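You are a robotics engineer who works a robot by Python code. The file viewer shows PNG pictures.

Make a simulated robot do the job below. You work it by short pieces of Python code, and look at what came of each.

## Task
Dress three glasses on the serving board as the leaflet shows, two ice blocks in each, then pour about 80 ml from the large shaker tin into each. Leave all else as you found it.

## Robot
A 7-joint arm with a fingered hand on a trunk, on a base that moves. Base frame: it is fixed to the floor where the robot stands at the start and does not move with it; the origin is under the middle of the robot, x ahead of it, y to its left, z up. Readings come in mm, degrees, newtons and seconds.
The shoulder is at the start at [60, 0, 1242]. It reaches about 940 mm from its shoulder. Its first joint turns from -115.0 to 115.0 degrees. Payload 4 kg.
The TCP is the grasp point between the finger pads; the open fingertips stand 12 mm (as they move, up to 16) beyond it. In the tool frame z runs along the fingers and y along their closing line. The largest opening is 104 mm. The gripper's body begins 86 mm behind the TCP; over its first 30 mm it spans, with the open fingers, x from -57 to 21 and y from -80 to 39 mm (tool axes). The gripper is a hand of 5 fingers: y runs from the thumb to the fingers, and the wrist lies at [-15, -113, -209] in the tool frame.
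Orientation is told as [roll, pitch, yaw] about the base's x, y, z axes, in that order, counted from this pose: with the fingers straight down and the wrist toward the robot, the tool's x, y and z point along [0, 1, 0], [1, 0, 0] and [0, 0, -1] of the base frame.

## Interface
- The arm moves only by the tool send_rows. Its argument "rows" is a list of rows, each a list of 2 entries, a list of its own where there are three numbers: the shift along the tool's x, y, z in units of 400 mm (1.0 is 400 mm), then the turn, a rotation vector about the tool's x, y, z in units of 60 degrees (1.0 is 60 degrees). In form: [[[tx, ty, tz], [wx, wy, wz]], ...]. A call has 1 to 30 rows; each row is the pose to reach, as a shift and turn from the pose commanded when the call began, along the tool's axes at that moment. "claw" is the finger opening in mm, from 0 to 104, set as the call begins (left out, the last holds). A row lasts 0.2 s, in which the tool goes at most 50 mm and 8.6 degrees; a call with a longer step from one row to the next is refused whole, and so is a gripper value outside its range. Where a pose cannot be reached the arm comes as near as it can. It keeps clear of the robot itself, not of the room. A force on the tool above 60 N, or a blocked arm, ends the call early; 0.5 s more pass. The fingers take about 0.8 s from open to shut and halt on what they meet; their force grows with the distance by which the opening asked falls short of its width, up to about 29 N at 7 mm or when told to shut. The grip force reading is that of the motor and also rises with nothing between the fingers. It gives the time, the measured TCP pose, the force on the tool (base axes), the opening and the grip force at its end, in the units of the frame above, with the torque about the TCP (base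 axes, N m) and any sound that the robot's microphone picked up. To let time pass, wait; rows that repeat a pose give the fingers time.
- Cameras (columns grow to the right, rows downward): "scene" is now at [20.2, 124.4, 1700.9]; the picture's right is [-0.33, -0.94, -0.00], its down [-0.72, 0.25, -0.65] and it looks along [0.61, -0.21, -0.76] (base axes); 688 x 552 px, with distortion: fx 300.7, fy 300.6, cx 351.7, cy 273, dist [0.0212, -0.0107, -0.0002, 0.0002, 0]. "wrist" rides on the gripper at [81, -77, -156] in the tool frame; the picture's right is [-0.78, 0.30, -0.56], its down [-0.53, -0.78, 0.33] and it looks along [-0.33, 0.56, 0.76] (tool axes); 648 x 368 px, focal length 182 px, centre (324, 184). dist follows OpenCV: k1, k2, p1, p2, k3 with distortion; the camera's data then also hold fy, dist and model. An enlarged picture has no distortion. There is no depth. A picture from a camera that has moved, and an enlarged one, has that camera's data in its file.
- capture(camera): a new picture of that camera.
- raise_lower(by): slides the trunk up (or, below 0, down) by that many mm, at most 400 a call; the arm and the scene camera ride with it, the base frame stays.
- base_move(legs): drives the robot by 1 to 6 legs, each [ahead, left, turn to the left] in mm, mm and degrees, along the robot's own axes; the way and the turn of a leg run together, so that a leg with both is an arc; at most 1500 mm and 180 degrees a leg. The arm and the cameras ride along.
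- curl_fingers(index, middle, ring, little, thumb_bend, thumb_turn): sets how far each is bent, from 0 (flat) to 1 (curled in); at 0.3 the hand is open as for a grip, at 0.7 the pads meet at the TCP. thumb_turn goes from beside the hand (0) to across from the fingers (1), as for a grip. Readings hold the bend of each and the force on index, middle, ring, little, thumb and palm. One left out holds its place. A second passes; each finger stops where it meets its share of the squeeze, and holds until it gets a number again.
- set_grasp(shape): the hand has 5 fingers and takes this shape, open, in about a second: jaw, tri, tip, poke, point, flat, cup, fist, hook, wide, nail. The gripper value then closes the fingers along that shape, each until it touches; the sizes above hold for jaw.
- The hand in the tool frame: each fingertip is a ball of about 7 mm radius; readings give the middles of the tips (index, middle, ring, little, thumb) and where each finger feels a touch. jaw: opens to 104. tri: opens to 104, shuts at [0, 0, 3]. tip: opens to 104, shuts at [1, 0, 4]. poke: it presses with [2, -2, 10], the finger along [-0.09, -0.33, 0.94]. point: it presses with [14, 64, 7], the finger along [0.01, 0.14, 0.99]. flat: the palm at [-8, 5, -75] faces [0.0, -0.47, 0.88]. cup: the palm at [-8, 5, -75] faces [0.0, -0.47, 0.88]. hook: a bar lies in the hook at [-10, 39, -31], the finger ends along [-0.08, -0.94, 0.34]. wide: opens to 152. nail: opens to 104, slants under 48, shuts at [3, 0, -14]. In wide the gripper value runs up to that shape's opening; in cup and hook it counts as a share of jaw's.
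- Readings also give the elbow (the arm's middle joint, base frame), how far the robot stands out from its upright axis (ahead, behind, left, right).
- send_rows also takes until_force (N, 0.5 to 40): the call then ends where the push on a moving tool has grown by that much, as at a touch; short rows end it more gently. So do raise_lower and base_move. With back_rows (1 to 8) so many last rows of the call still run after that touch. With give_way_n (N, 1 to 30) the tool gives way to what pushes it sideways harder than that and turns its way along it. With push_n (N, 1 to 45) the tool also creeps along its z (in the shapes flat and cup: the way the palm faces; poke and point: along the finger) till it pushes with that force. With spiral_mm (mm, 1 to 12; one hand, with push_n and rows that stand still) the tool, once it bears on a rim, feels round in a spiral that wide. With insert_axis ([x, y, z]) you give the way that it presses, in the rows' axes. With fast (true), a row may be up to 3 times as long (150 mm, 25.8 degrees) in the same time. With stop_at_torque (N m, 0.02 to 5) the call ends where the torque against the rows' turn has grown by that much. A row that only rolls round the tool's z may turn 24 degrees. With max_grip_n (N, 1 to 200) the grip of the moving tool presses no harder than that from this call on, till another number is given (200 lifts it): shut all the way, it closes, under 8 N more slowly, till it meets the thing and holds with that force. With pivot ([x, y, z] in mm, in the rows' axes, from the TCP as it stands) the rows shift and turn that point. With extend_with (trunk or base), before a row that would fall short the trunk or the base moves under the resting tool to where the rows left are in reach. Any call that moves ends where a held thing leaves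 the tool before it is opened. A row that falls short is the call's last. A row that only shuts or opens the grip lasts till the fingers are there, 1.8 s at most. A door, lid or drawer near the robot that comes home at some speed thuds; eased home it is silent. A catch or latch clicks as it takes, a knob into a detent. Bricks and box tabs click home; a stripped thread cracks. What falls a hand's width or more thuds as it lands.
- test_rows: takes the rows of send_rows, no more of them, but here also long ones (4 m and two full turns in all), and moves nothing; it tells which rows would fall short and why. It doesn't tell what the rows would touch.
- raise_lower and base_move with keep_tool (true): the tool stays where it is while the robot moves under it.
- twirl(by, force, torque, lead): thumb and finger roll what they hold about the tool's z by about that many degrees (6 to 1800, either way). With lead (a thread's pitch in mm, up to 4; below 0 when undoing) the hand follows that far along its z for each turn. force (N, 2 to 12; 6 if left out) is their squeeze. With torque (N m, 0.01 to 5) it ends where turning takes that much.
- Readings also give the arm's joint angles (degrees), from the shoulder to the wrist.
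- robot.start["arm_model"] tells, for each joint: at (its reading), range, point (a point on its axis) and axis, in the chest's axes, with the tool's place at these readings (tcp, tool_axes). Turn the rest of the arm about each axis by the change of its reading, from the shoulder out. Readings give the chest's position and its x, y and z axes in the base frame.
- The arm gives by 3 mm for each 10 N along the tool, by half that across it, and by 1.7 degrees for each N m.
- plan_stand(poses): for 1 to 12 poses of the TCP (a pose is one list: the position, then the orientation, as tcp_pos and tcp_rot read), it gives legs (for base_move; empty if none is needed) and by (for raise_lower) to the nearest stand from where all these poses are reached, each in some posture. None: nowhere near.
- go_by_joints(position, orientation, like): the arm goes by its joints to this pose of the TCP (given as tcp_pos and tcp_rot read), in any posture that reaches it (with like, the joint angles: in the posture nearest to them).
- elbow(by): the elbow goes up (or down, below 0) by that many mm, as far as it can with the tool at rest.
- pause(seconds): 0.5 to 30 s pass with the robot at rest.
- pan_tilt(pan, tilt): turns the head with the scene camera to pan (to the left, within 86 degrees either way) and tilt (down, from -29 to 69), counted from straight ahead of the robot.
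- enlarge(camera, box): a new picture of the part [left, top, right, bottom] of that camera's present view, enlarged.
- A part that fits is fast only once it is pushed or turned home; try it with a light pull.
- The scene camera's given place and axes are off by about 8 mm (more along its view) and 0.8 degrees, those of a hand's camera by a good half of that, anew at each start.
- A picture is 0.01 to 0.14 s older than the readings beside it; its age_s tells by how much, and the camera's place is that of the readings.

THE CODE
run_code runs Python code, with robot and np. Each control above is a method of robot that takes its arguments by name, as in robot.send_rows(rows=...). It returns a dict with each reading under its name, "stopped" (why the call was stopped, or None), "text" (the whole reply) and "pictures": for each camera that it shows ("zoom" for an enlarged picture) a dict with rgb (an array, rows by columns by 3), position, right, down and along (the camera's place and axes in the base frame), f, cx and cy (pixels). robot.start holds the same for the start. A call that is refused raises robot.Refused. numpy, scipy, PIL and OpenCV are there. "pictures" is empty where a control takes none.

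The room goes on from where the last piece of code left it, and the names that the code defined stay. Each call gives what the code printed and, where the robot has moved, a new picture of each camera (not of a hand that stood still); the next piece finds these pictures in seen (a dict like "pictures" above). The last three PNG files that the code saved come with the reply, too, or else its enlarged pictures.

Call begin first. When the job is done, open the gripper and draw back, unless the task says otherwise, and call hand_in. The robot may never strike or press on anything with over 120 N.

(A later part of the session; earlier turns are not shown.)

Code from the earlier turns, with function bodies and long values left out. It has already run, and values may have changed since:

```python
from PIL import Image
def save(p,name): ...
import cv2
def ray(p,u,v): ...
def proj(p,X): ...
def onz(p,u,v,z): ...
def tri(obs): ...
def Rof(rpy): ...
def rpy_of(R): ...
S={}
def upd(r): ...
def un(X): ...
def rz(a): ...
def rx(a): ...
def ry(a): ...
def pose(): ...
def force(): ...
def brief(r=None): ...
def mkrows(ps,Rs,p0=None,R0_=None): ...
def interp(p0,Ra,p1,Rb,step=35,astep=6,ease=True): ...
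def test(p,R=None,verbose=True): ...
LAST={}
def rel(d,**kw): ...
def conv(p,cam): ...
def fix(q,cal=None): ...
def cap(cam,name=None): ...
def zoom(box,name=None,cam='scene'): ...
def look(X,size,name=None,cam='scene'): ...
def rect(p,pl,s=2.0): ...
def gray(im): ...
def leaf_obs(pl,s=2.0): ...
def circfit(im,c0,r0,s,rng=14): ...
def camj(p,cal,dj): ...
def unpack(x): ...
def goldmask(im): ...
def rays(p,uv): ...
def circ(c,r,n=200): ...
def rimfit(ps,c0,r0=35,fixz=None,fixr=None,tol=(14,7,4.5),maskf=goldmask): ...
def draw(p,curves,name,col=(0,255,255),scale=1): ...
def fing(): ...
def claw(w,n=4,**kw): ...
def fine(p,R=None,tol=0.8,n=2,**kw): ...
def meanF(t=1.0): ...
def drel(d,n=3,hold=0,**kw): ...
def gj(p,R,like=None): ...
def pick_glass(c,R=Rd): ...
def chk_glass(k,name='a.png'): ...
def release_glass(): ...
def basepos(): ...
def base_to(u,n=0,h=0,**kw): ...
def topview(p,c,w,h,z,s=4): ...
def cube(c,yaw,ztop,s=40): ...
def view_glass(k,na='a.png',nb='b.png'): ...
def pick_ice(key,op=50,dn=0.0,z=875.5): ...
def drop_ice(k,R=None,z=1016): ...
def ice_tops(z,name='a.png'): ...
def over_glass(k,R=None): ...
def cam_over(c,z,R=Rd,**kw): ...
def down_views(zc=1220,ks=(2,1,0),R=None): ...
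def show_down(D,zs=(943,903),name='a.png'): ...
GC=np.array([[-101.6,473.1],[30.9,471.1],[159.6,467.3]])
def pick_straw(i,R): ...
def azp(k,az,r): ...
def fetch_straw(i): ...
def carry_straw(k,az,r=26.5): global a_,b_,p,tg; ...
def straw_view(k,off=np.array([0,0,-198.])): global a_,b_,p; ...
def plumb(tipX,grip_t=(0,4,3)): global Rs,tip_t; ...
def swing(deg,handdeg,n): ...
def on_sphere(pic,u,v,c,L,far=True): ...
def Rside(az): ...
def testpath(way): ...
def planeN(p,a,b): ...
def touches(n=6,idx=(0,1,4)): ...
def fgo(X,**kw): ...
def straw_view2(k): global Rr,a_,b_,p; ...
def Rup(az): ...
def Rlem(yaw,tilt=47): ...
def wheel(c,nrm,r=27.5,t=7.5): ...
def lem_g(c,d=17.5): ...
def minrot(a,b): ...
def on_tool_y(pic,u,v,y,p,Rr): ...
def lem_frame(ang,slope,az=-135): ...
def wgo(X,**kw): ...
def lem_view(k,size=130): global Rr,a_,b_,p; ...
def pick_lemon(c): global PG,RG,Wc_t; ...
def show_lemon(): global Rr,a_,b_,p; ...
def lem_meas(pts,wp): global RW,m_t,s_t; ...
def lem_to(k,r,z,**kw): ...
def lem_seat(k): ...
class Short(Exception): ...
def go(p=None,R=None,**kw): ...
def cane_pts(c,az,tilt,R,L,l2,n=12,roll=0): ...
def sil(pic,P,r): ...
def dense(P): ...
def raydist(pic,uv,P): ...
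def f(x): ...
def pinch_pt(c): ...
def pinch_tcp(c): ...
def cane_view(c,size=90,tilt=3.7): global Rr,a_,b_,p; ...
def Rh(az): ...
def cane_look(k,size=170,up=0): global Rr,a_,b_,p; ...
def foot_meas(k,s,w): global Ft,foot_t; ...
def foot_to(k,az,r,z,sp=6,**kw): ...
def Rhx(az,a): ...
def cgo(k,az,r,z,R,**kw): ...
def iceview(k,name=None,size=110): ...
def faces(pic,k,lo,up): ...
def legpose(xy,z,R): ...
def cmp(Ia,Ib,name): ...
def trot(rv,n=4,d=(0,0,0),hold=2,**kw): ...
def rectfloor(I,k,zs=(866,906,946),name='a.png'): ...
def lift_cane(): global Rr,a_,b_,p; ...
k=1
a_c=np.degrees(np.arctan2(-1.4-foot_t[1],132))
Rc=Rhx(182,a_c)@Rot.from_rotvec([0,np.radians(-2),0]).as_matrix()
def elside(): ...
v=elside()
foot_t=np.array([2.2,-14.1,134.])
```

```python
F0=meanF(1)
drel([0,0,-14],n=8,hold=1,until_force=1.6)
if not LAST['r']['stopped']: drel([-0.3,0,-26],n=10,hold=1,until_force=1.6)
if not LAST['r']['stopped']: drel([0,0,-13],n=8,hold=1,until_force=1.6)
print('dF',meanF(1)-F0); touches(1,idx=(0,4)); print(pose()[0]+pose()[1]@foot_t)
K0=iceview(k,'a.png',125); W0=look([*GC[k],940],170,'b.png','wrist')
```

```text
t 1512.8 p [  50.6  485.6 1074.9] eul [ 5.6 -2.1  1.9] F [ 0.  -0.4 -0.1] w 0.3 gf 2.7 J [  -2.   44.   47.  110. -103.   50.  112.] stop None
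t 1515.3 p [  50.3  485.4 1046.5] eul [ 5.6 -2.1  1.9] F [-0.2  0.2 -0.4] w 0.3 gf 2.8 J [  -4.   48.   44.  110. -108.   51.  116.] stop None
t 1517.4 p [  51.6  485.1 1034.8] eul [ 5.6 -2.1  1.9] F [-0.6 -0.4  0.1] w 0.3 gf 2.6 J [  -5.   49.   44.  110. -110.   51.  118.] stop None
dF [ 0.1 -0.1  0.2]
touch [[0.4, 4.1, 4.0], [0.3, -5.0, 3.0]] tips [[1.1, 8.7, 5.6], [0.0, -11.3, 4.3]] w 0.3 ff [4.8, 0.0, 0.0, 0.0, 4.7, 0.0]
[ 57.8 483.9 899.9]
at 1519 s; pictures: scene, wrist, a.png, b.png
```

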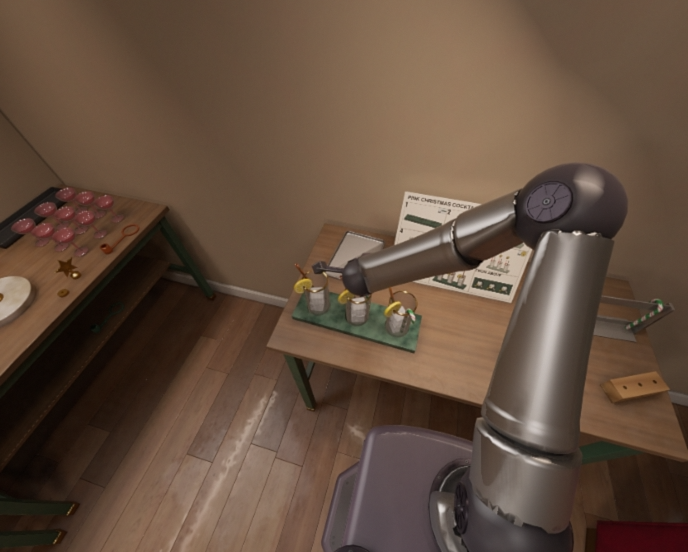

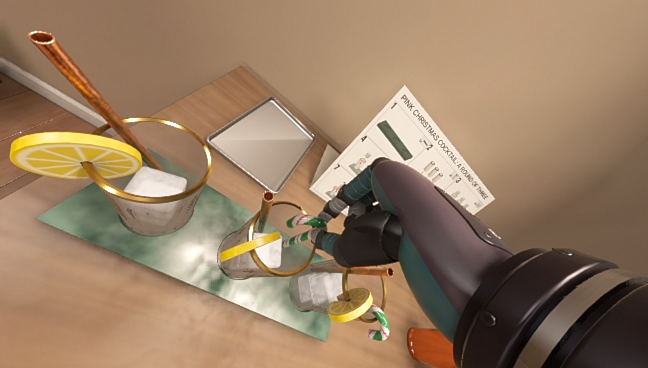

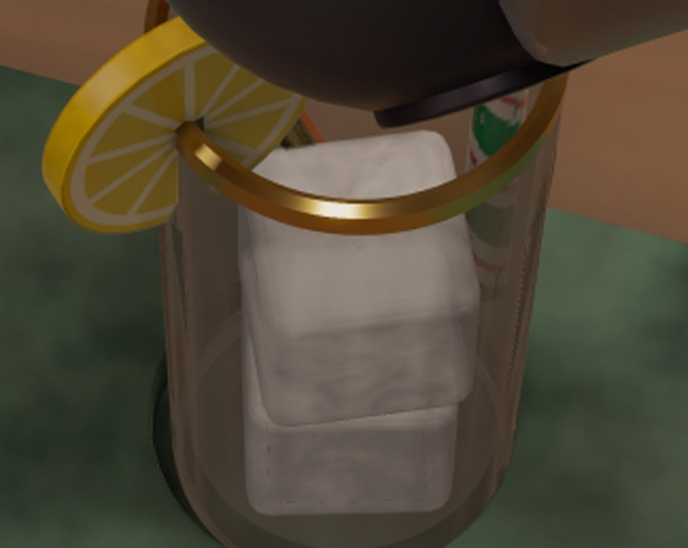

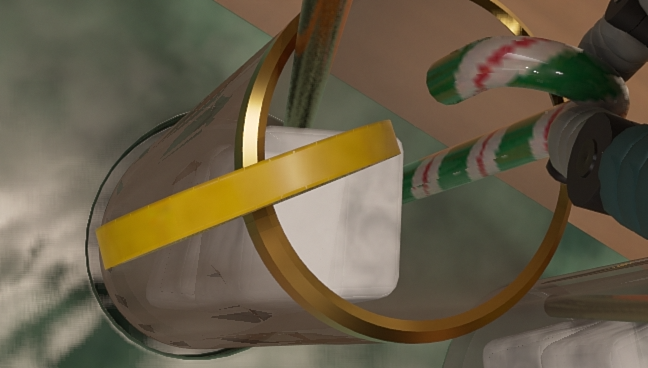

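```python
trot([-2.7,0,0],n=4,d=(0,0,2))
eo=np.array([np.cos(np.radians(20)),np.sin(np.radians(20)),0])
F0=meanF(2)
drel(eo*3,n=3,hold=1); print('dF out',(meanF(2)-F0)@eo)
for i in range(4):
    drel(eo*1.2,n=2,hold=1); f_=(meanF(2)-F0)@eo; print('dF out',f_)
    if f_<-0.75: break
touches(1,idx=(0,4))
K1=iceview(k,'a.png',125); cmp(K0,K1,'b.png'); look([*GC[k],940],170,'c.png','wrist')
```

```text
t 1520.1 p [  51.5  484.9 1036.8] eul [ 8.5 -2.   1.8] F [-0.3 -0.4 -0.3] w 0.3 gf 3.0 J [  -6.   49.   43.  111. -114.   53.  123.] stop None
t 1523.2 p [  53.1  486.  1036.5] eul [ 8.5 -2.   1.8] F [ 0.2 -0.6  0.5] w 0.3 gf 3.6 J [  -5.   49.   43.  111. -114.   53.  123.] stop None
dF out -0.19644563079031757
t 1525.9 p [  54.   486.6 1038. ] eul [ 8.5 -2.   1.8] F [-0.2 -0.2  0.6] w 0.8 gf 2.6 J [  -5.   49.   43.  111. -114.   52.  123.] stop None
dF out -0.632240624122722
t 1528.9 p [  56.   486.4 1036.7] eul [ 8.5 -2.   1.9] F [-1.6 -0.   0.6] w 0.8 gf 3.2 J [  -5.   49.   43.  112. -114.   52.  123.] stop None
dF out -1.2172838285540908
touch [[0.1, 4.5, 4.7], [0.0, -5.8, 3.0]] tips [[1.1, 8.7, 5.6], [-0.3, -11.7, 3.9]] w 0.8 ff [4.5, 0.0, 0.1, 0.0, 5.2, 0.1]
at 1531 s; pictures: scene, wrist, a.png, b.png, c.png
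```

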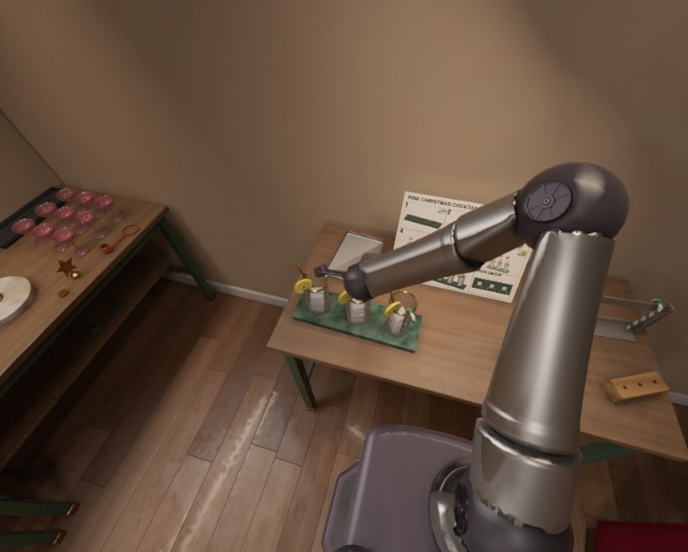

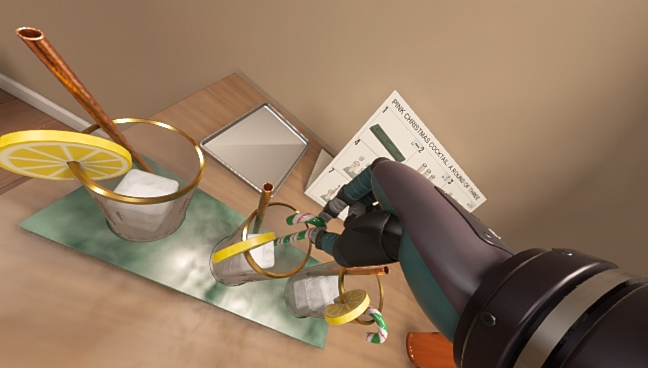

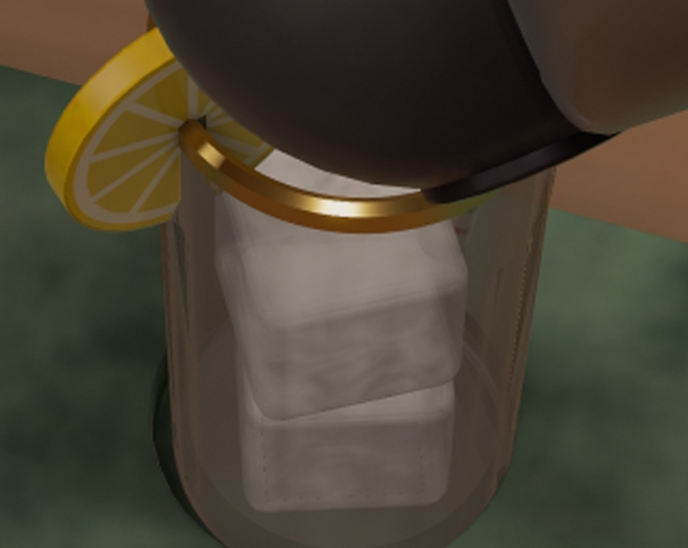

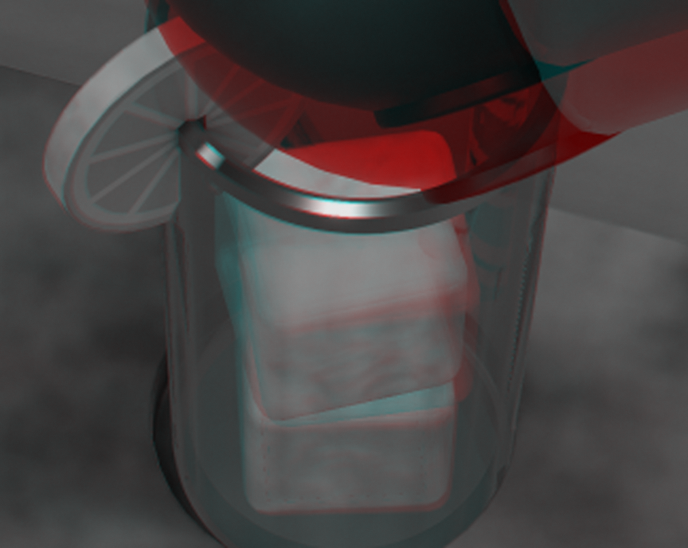

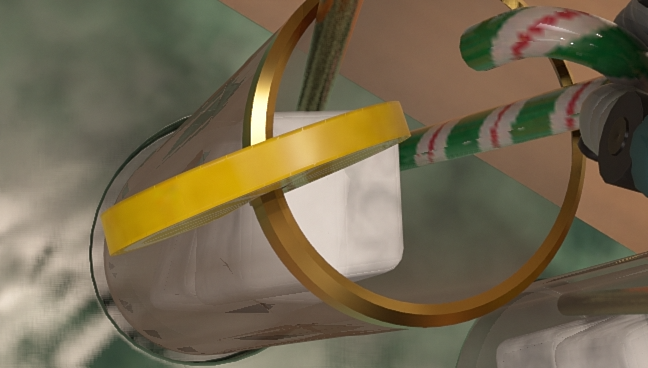

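```python
drel(-eo*2,n=2,hold=1); print((meanF(1)-F0)@eo)
K2=look([*GC[k],885],110,None)
def floorview(I,k,name='a.png',zs=(866,906)):
    ims=[]
    for z in zs:
        im=topview(I,GC[k],84,84,z,8).copy(); im=np.clip((im.astype(float)-40)*2.2,0,255).astype(np.uint8)
        cv2.circle(im,(336,336),int((32.2+(z-866)*2.6/135)*8),(0,255,255),1,cv2.LINE_AA); cv2.drawMarker(im,(336,336),(0,255,255),cv2.MARKER_CROSS,10,1); ims.append(im)
    Image.fromarray(np.hstack(ims)).save(name)
floorview(K2,1,'a.png'); floorview(look([*GC[2],885],110,None),2,'b.png'); floorview(look([*GC[0],885],110,None),0,'c.png')
```

```text
t 1532.1 p [  54.5  487.6 1037.5] eul [ 8.5 -2.   1.9] F [-0.1 -0.1  0.3] w 0.8 gf 2.7 J [  -5.   49.   43.  111. -114.   52.  123.] stop None
-0.23734388953263783
at 1533 s; pictures: scene, wrist, a.png, b.png, c.png
```

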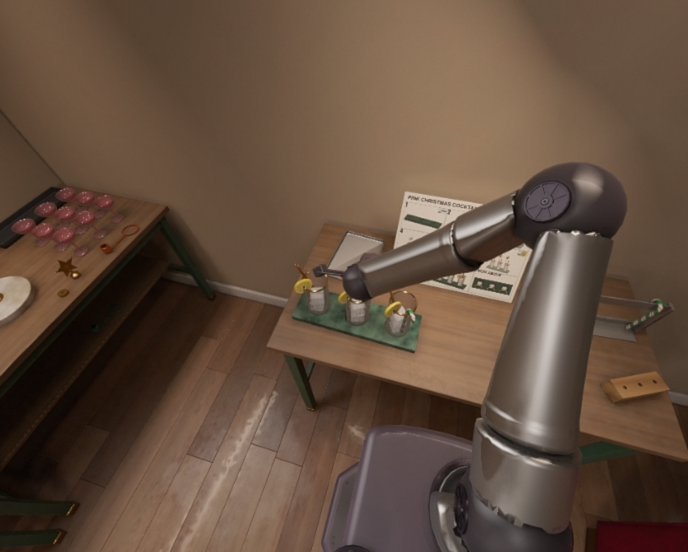

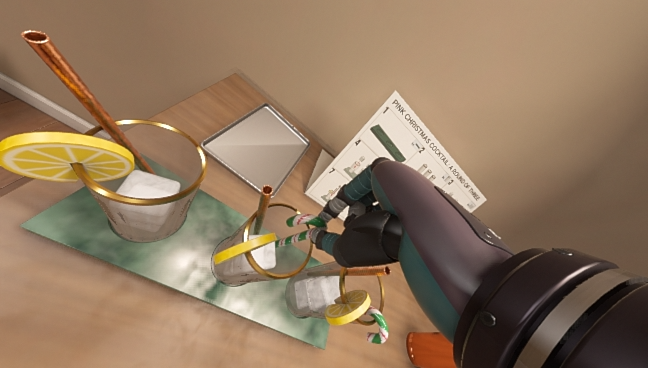

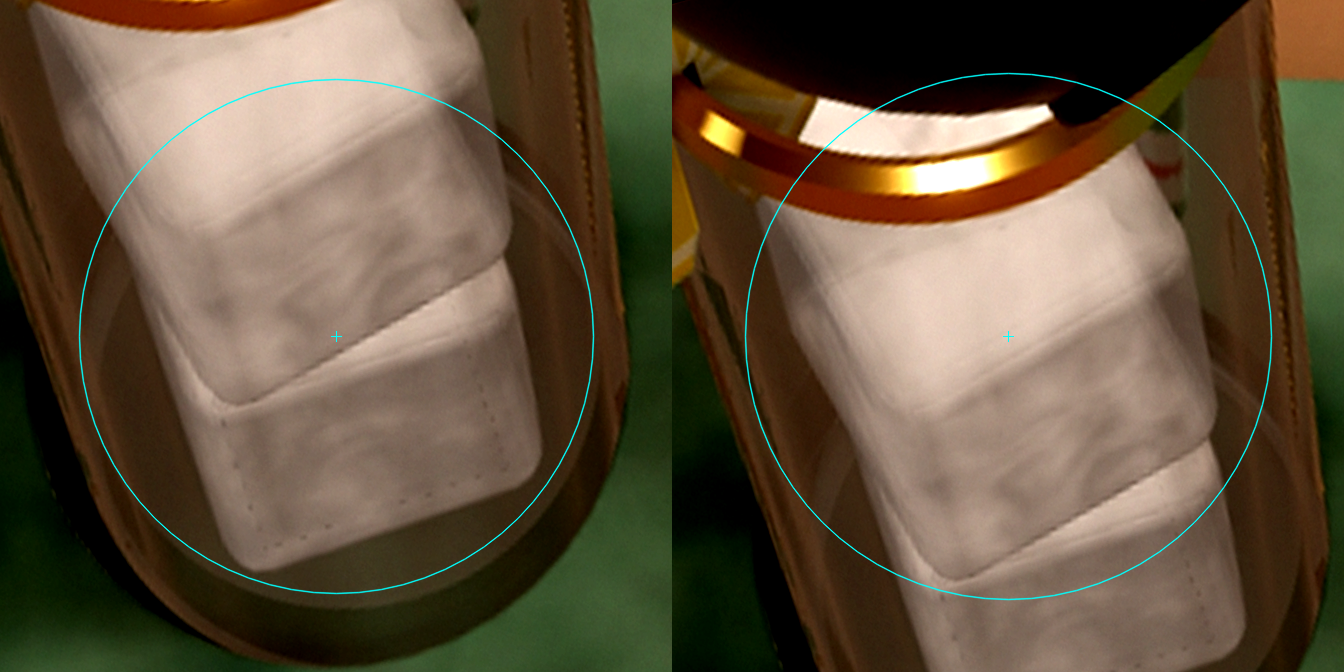

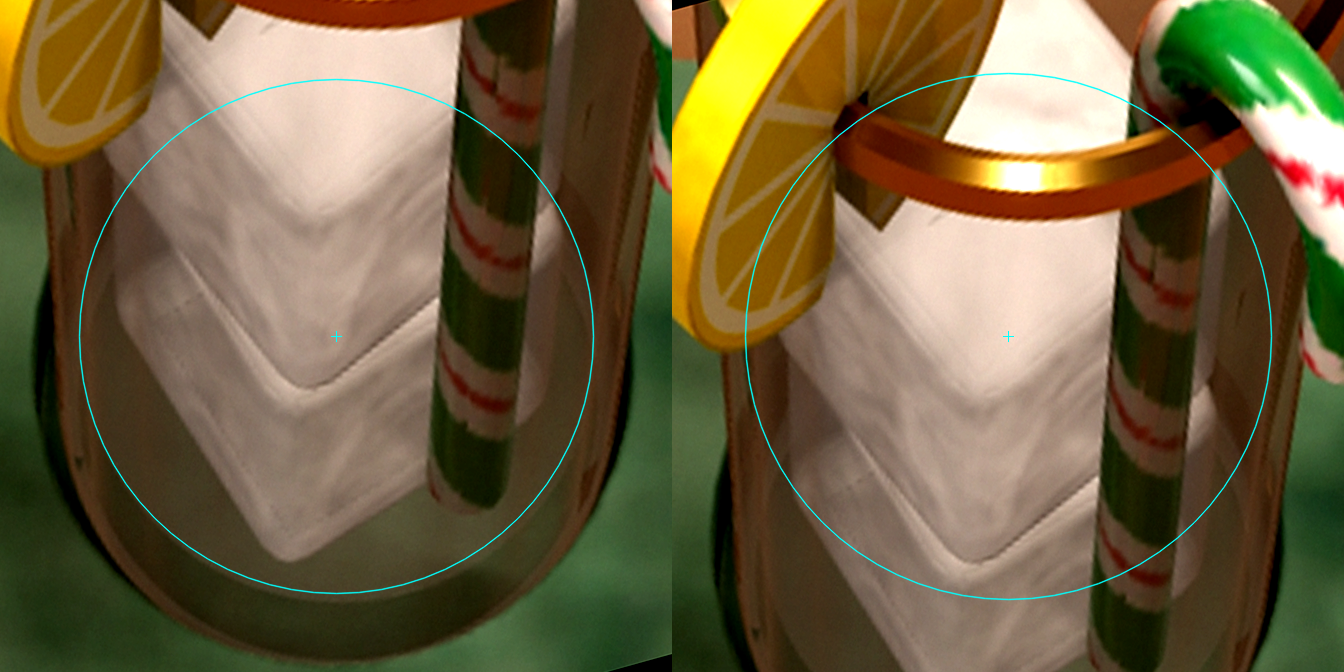

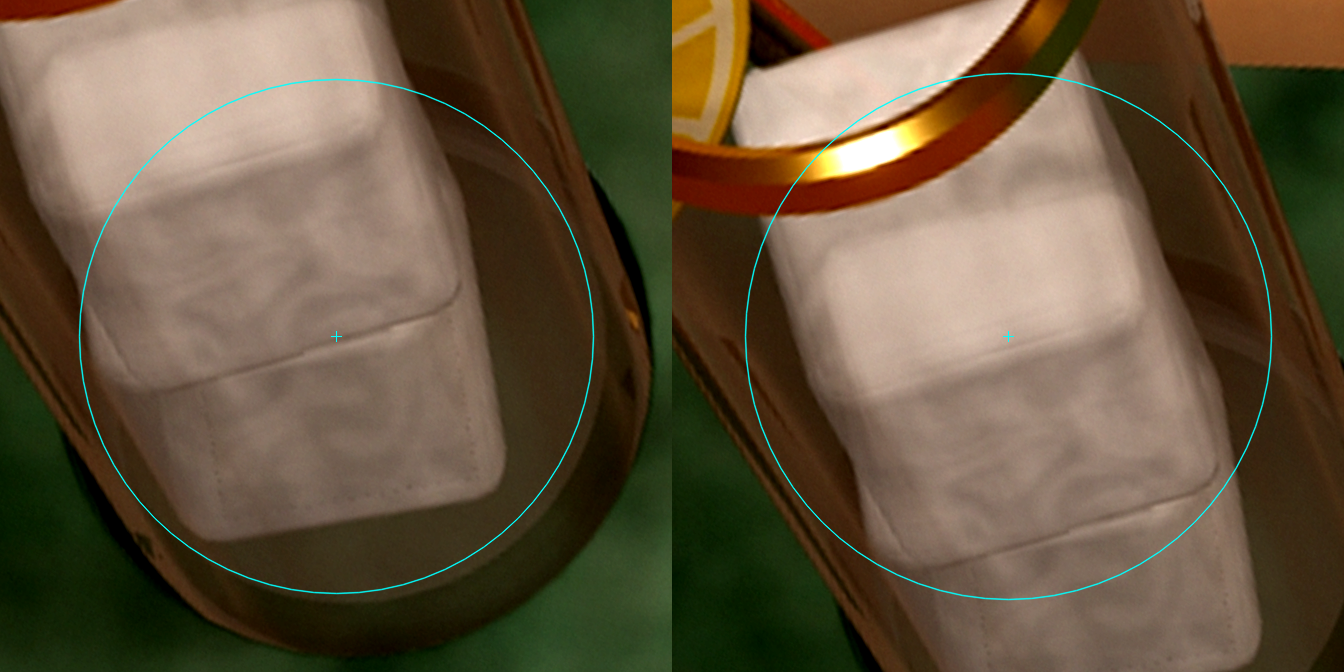

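```python
trot([0,-4,0],n=5,d=-eo*2.5); upd(robot.pause(seconds=0.5))
drel([0,0,-6.5],n=6,hold=1,until_force=1.6); print('dF',meanF(1.5)-F0)
trot([0,4,0],n=5,d=eo*2.5); print('dF out',(meanF(2)-F0)@eo)
for i in range(4):
    drel(eo*1.0,n=2,hold=1); f_=(meanF(2)-F0)@eo; print('dF out',f_)
    if f_<-0.85: break
touches(1,idx=(0,4))
K3=look([*GC[k],885],110,None); floorview(K3,1,'a.png'); cmp(K2,K3,'b.png'); look([*GC[k],940],170,'c.png','wrist')
```

```text
t 1534.6 p [  51.6  485.  1038.5] eul [ 8.1 -5.9  1.3] F [-0.2 -0.5 -0.4] w 0.8 gf 2.2 J [  -8.   49.   42.  109. -110.   56.  118.] stop None
t 1537.3 p [  51.8  486.5 1030.7] eul [ 8.1 -5.9  1.3] F [ 0.3 -0.2 -0.7] w 0.8 gf 3.3 J [  -8.   51.   42.  109. -111.   56.  119.] stop None
dF [-0.2  0.1 -0.1]
t 1540.4 p [  53.7  486.1 1031.4] eul [ 8.5 -2.3  1.8] F [-0.7 -0.6  0. ] w 0.8 gf 3.0 J [  -6.   50.   42.  111. -115.   53.  124.] stop None
dF out -1.1883589806597468
t 1543.0 p [  53.8  486.4 1031.5] eul [ 8.5 -2.2  1.7] F [-0.8 -1.2 -0.6] w 0.8 gf 3.0 J [  -6.   50.   42.  111. -115.   53.  124.] stop None
dF out -1.1291881501204175
touch [[0.1, 5.6, 3.8], [-0.1, -5.1, 3.2]] tips [[1.1, 8.7, 5.6], [-0.9, -11.5, 4.4]] w 0.8 ff [4.7, 0.0, 0.0, 0.0, 5.1, 0.0]
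at 1547 s; pictures: scene, wrist, a.png, b.png, c.png
```

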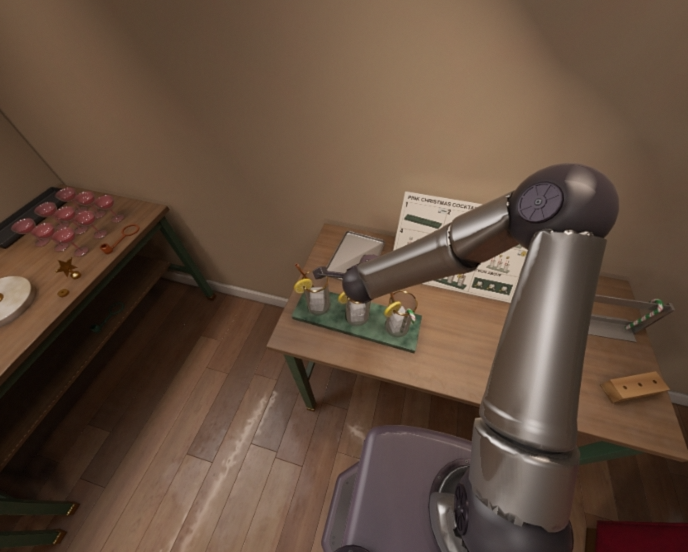

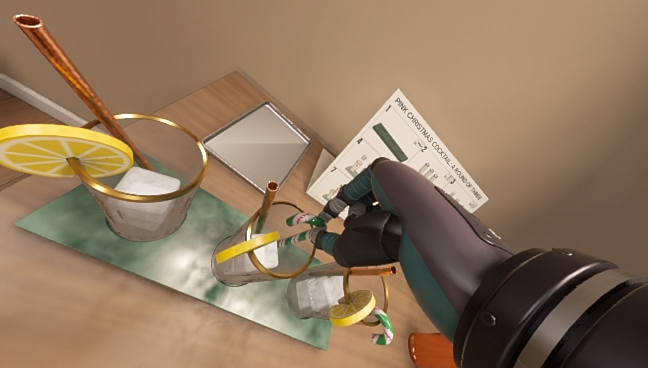

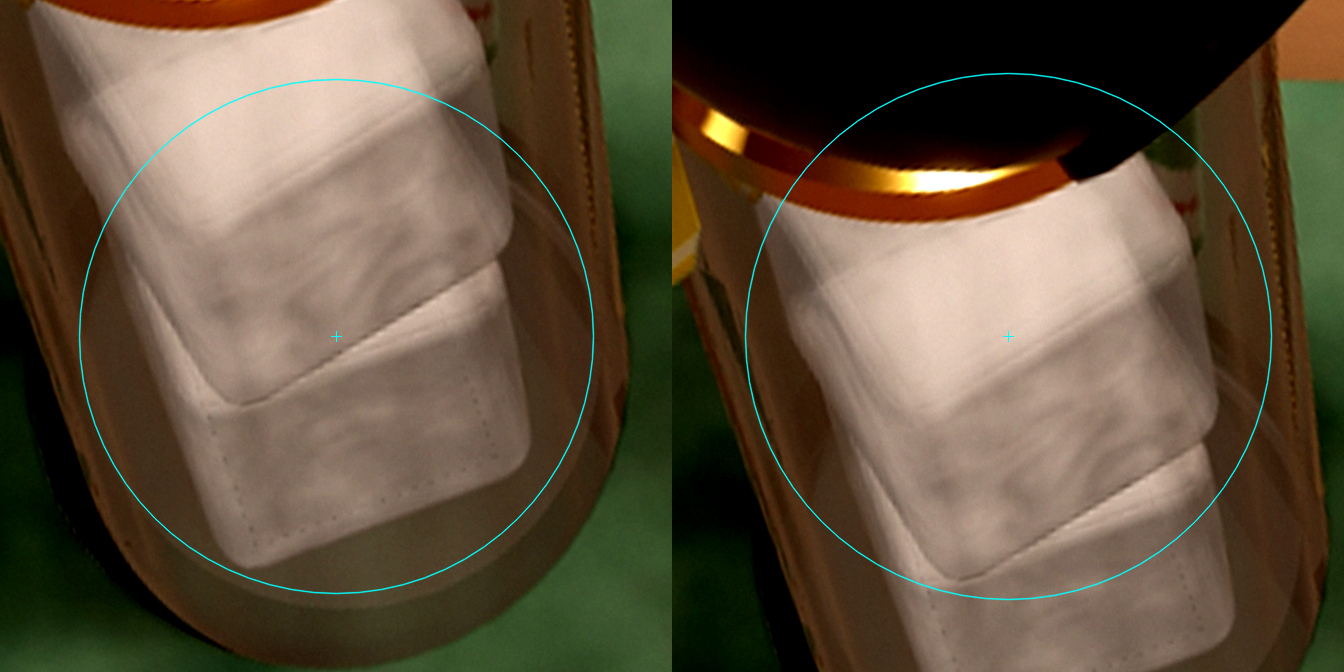

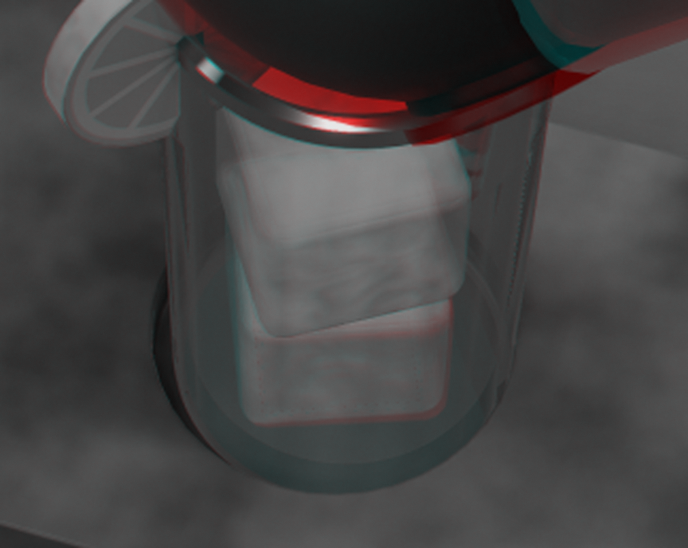

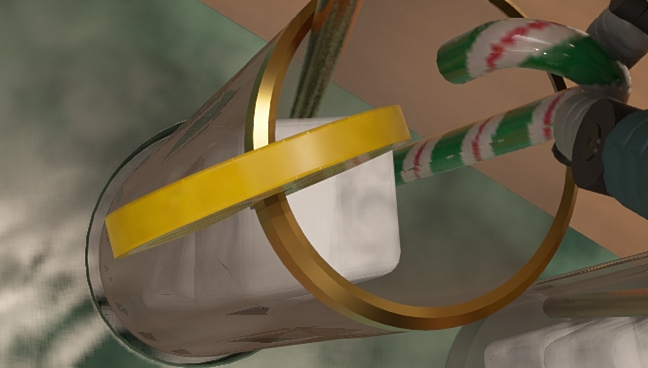

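```python
trot([0,6,0],n=8,d=(0,0,3)); f_=(meanF(2)-F0)@eo; print('dF out',f_)
for i in range(5):
    if f_<-1.15: break
    drel(eo*0.8,n=2,hold=1); f_=(meanF(2)-F0)@eo; print('dF out',f_)
touches(1,idx=(0,4))
K4=look([*GC[k],885],110,None); floorview(K4,1,'a.png'); cmp(K3,K4,'b.png'); look([*GC[k],940],170,'c.png','wrist')
```

```text
t 1551.0 p [  54.4  486.3 1034.4] eul [8.2 3.8 2.7] F [-0.9 -0.2 -0.4] w 0.8 gf 2.6 J [  -1.   50.   44.  114. -121.   48.  129.] stop None
dF out -1.046436437898027
t 1553.7 p [  55.6  486.9 1033.2] eul [8.2 3.7 2.7] F [-0.7 -0.5  1.2] w 0.8 gf 3.1 J [  -1.   50.   44.  114. -121.   49.  129.] stop None
dF out -0.9137974947160267
t 1556.4 p [  55.5  487.5 1032.5] eul [8.2 3.7 2.7] F [-1.2 -0.6  0.1] w 0.8 gf 3.2 J [  -1.   50.   44.  114. -121.   48.  129.] stop None
dF out -1.2538527430315964
touch [[0.2, 4.1, 3.9], [-0.4, -6.6, 2.3]] tips [[1.1, 8.7, 5.6], [0.4, -11.2, 2.5]] w 0.8 ff [4.3, 0.0, 0.1, 0.0, 4.7, 0.0]
at 1559 s; pictures: scene, wrist, a.png, b.png, c.png
```

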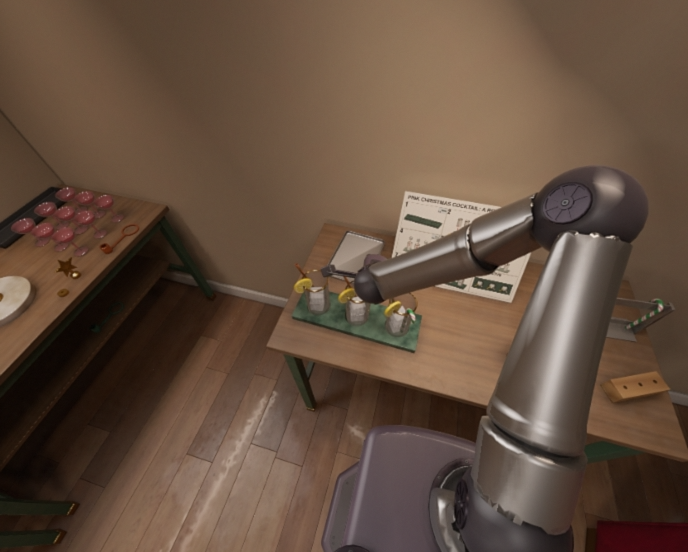

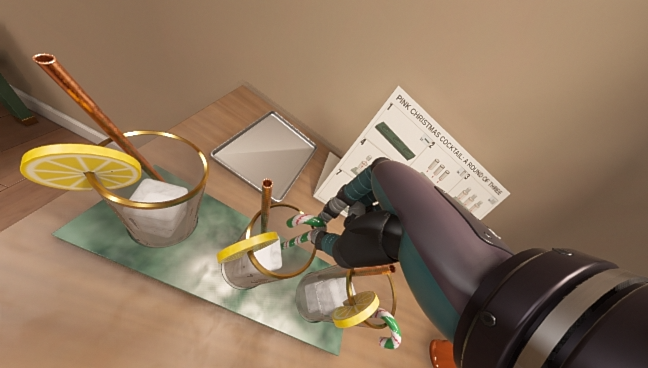

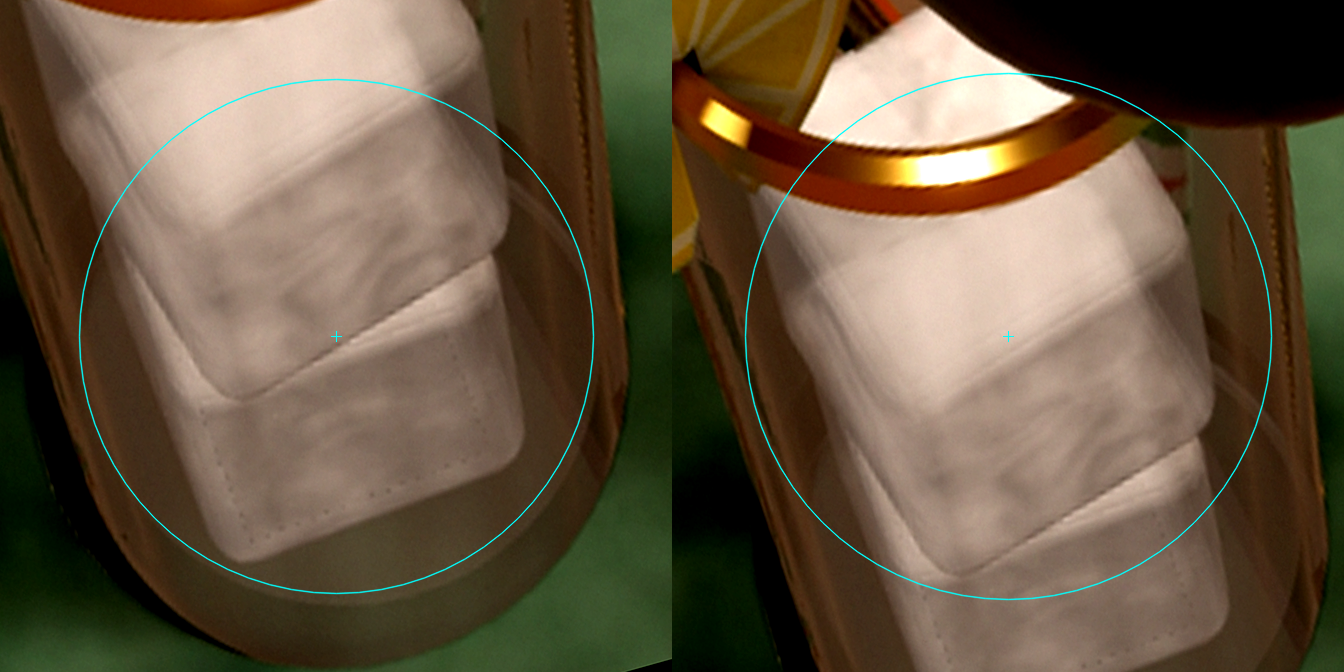

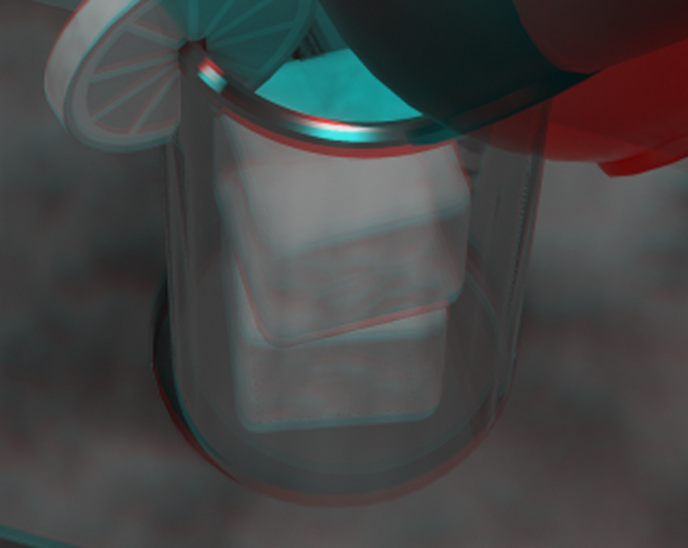

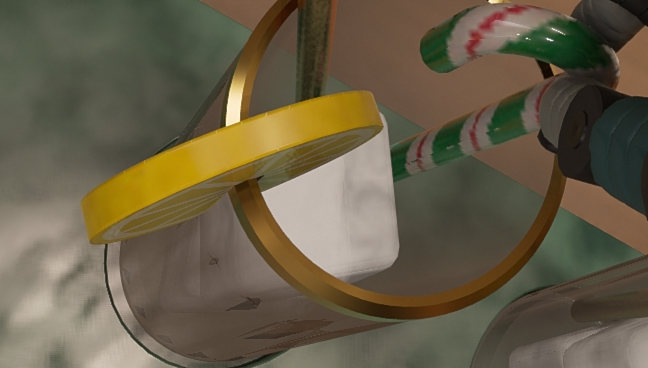

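```python
trot([0,-6,0],n=6,d=-eo*2.5); print('dF out',(meanF(1)-F0)@eo)
trot([0,6,0],n=8,d=eo*2.7+[0,0,1.5]); f_=(meanF(2)-F0)@eo; print('dF out',f_)
for i in range(3):
    if f_<-1.15: break
    drel(eo*0.8,n=2,hold=1); f_=(meanF(2)-F0)@eo; print('dF out',f_)
trot([2.7,-7,0],n=8,d=-eo*6); print('dF',meanF(1)-F0); touches(1,idx=(0,4))
K5=look([*GC[k],885],110,None); floorview(K5,1,'a.png'); look([*GC[k],940],170,'c.png','wrist')
```

```text
t 1560.6 p [  55.   486.8 1032.7] eul [ 8.2 -1.9  1.9] F [-0.6 -0.  -0.2] w 0.8 gf 2.9 J [  -5.   50.   43.  111. -114.   52.  123.] stop None
dF out -0.13928027326043735
t 1563.7 p [  55.9  487.  1035.4] eul [8.6 3.9 2.9] F [-0.6  0.1 -0.9] w 1.4 gf 3.5 J [  -1.   49.   44.  114. -121.   48.  129.] stop None
dF out -0.8685936625923789
t 1566.4 p [  58.4  488.  1036.1] eul [8.6 3.9 2.9] F [-0.9 -0.7  1.1] w 1.4 gf 3.2 J [  -0.   49.   44.  114. -121.   48.  129.] stop None
dF out -1.2953996837074935
t 1570.5 p [  52.1  485.4 1036.1] eul [ 5.5 -2.9  1.8] F [ 0.3 -0.1 -0.2] w 1.4 gf 2.9 J [  -5.   49.   43.  109. -109.   51.  118.] stop None
dF [-0.3  0.  -0.1]
touch [[-0.4, 3.7, 3.3], [-0.5, -5.0, 2.0]] tips [[1.1, 8.7, 5.6], [0.4, -11.2, 2.5]] w 1.4 ff [4.4, 0.0, 0.1, 0.0, 4.5, 0.0]
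at 1572 s; pictures: scene, wrist, a.png, c.png
```

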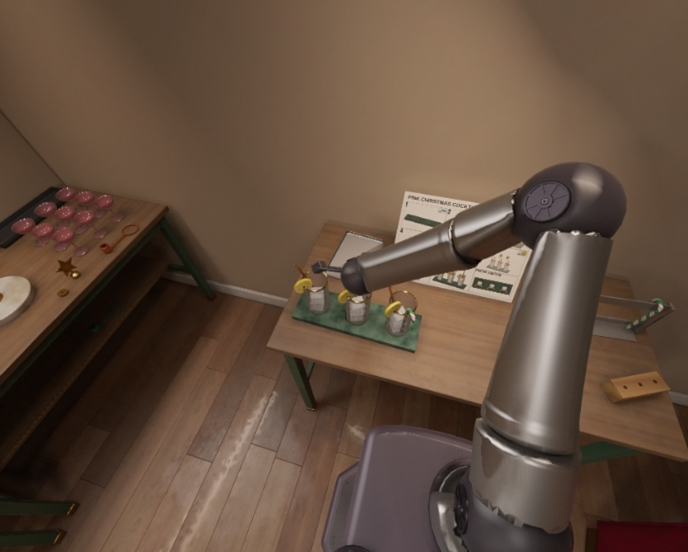

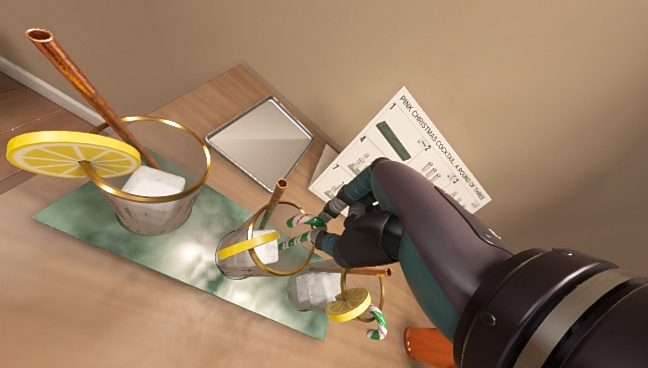

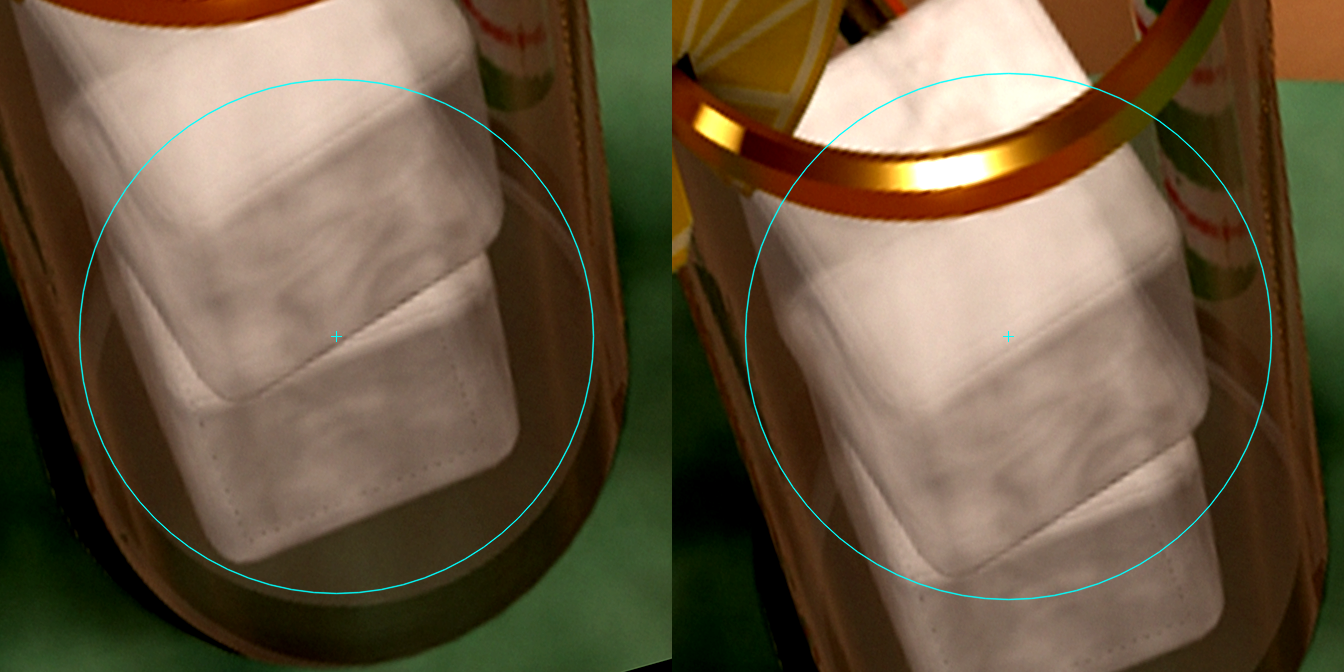

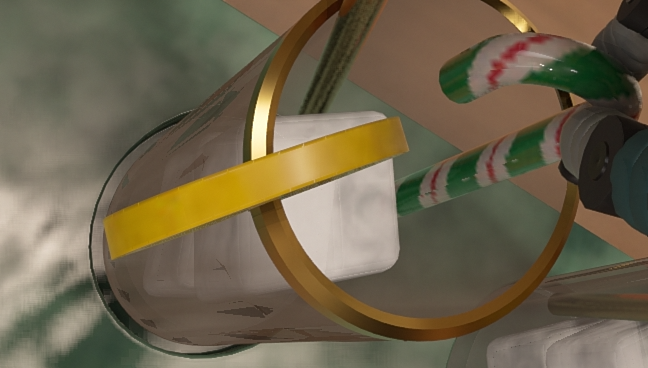

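```python
drel([-1,0,72],n=16,hold=1); touches(1,idx=(0,4))
Rc=Rhx(292,a_c)
path=[(np.r_[azp(1,0,12),1110],Rhx(215,a_c)),(np.r_[azp(1,-20,12),1110],Rhx(255,a_c)),(np.r_[azp(1,-50,16),1110],Rc)]
testpath(path+[(np.r_[azp(1,-55,30),1015],Rc)])
for P_,R_ in path: go(P_,R_,step=3,astep=3)
upd(robot.pause(seconds=1)); touches(1,idx=(0,4)); elside()
cane_look(k,140,up=0)
```

```text
t 1575.7 p [  51.2  484.8 1107.4] eul [ 5.6 -2.9  1.9] F [ 0.7  0.7 -0.4] w 1.4 gf 3.2 J [ -2.  40.  49. 109. -96.  50. 106.] stop None
touch [[0.1, 3.9, 4.8], [-0.6, -4.9, 2.5]] tips [[1.1, 8.7, 5.6], [0.4, -11.2, 2.5]] w 1.4 ff [4.4, 0.0, 0.0, 0.0, 4.5, 0.0]
8 every row is in reach
fingertips at the last pose, as now bent (base frame): [[323.0, 306.0, 1011.0], [344.0, 310.0, 1067.0], [352.0, 324.0, 1075.0], [357.0, 334.0, 1081.0], [342.0, 301.0, 1011.0]]
t 1579.5 p [  40.9  473.1 1111.3] eul [ 5.2 -0.3 34.8] F [-0.3  0.2  0. ] w 1.4 gf 3.1 J [  12.   38.   52.  113. -103.   20.   82.] stop None
  !! off by 3.1 0.5
t 1583.4 p [  43.   466.8 1109.7] eul [ 5.5 -0.1 75.2] F [ 0.4 -0.3  0.7] w 1.4 gf 3.0 J [ 32.  68.  80. 104. -61.  34. -14.] stop None
t 1586.7 p [  42.7  458.1 1108.4] eul [  5.8   0.1 111.8] F [ 0.8 -0.6 -0.8] w 0.6 gf 3.6 J [ 26.  83.  90.  87. -48.  65. -58.] stop None
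touch [[nan, nan, nan], [nan, nan, nan]] tips [[2.3, 4.0, 3.8], [0.3, -7.9, 2.4]] w 0.6 ff [0.0, 0.1, 0.0, 0.0, 0.0, 0.0]
elbow [ 467.5  352.9 1301.3] right of plane 239
at 1588 s; pictures: scene, wrist, a.png, b.png
```

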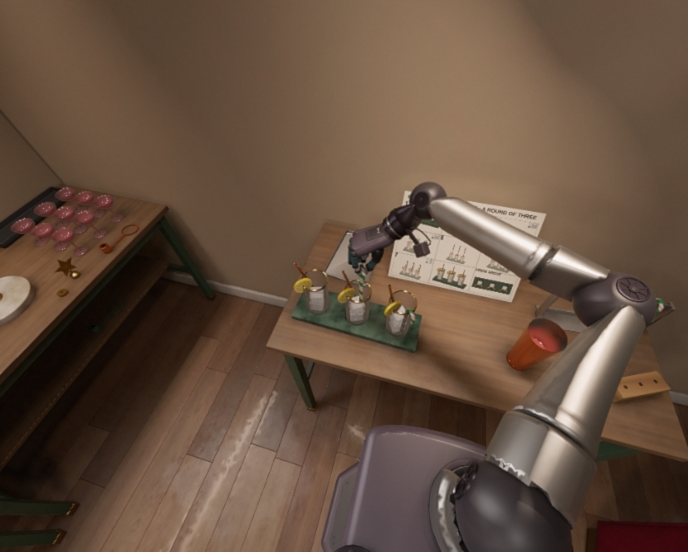

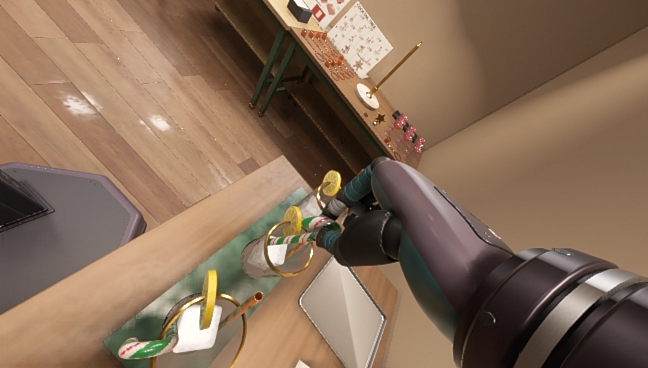

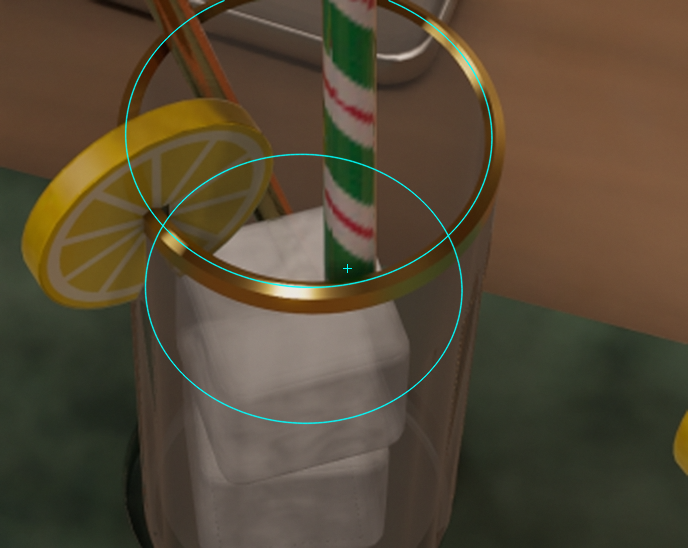

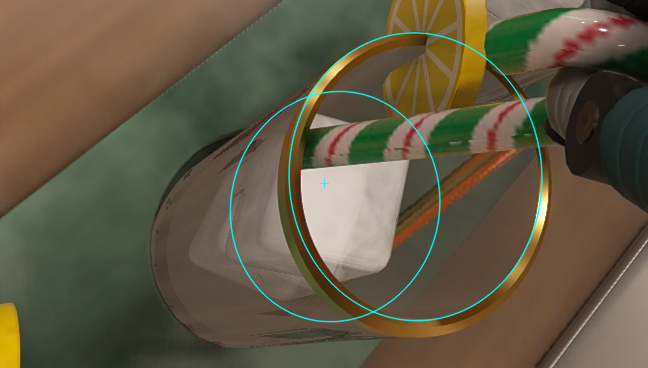

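```python
fing(); p,Rr=pose()
a_=look(p-[0,0,10],130,'a.png'); b_=look(p,110,'b.png','wrist'); look(p-[0,0,70],260,'c.png')
```

```text
{'gripper_width': 0.6, 'finger_force': 3.5, 'shape': 'tip', 'bend': [0.7, 0.97, 0.99, 1.0, 0.69, 1.0], 'finger forces': [0.0, 0.1, 0.0, 0.0, 0.0, 0.0], 'fingertips': [[2.3, 4.0, 3.8], [-9.3, -4.0, -52.8], [-25.3, -5.5, -60.9], [-36.6, -7.8, -66.1], [0.3, -7.9, 2.4]]}
at 1588 s; pictures: a.png, b.png, c.png
```

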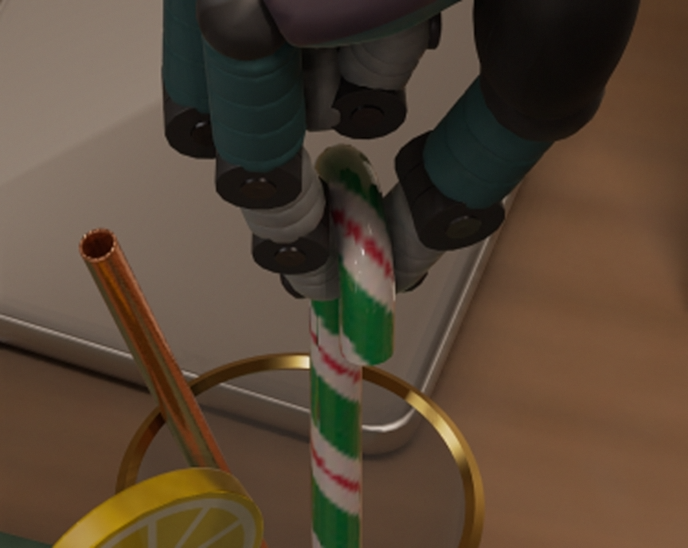

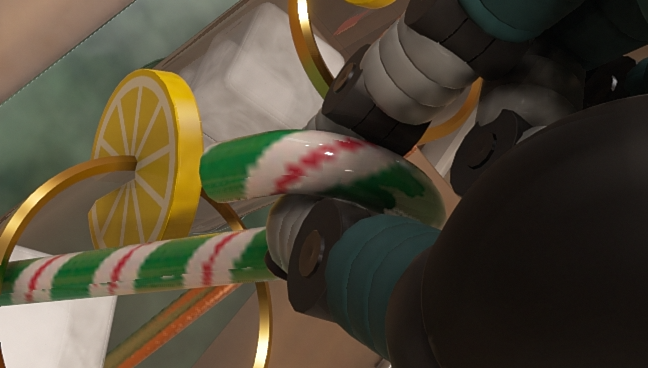

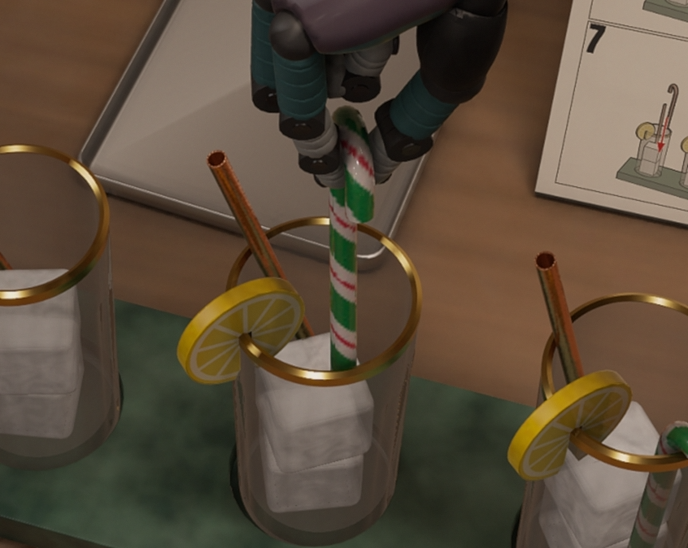

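```python
go(np.r_[azp(1,-63,30),1100],Rh(290),step=2,astep=1); go(np.r_[azp(1,-63,38.5),1086],Rh(290),step=2,astep=1); upd(robot.pause(seconds=1.5))
p,Rr=pose(); foot_t=Rr.T@(np.r_[azp(1,-63,28.7),955]-p)
cane_look(k,130,up=0); look(p-[0,0,60],230,'c.png')
```

```text
t 1590.8 p [  43.6  444.6 1100.2] eul [  0.2  -0.1 110. ] F [-0.2  0.4 -0.7] w 0.6 gf 3.0 J [ 25.  80.  88.  91. -52.  63. -52.] stop None
t 1593.4 p [  48.7  436.3 1086.1] eul [ -0.4   0.  110. ] F [-0.   0.6  0.2] w 0.5 gf 2.8 J [ 26.  80.  87.  93. -53.  61. -52.] stop None
at 1595 s; pictures: scene, wrist, a.png, b.png, c.png
```

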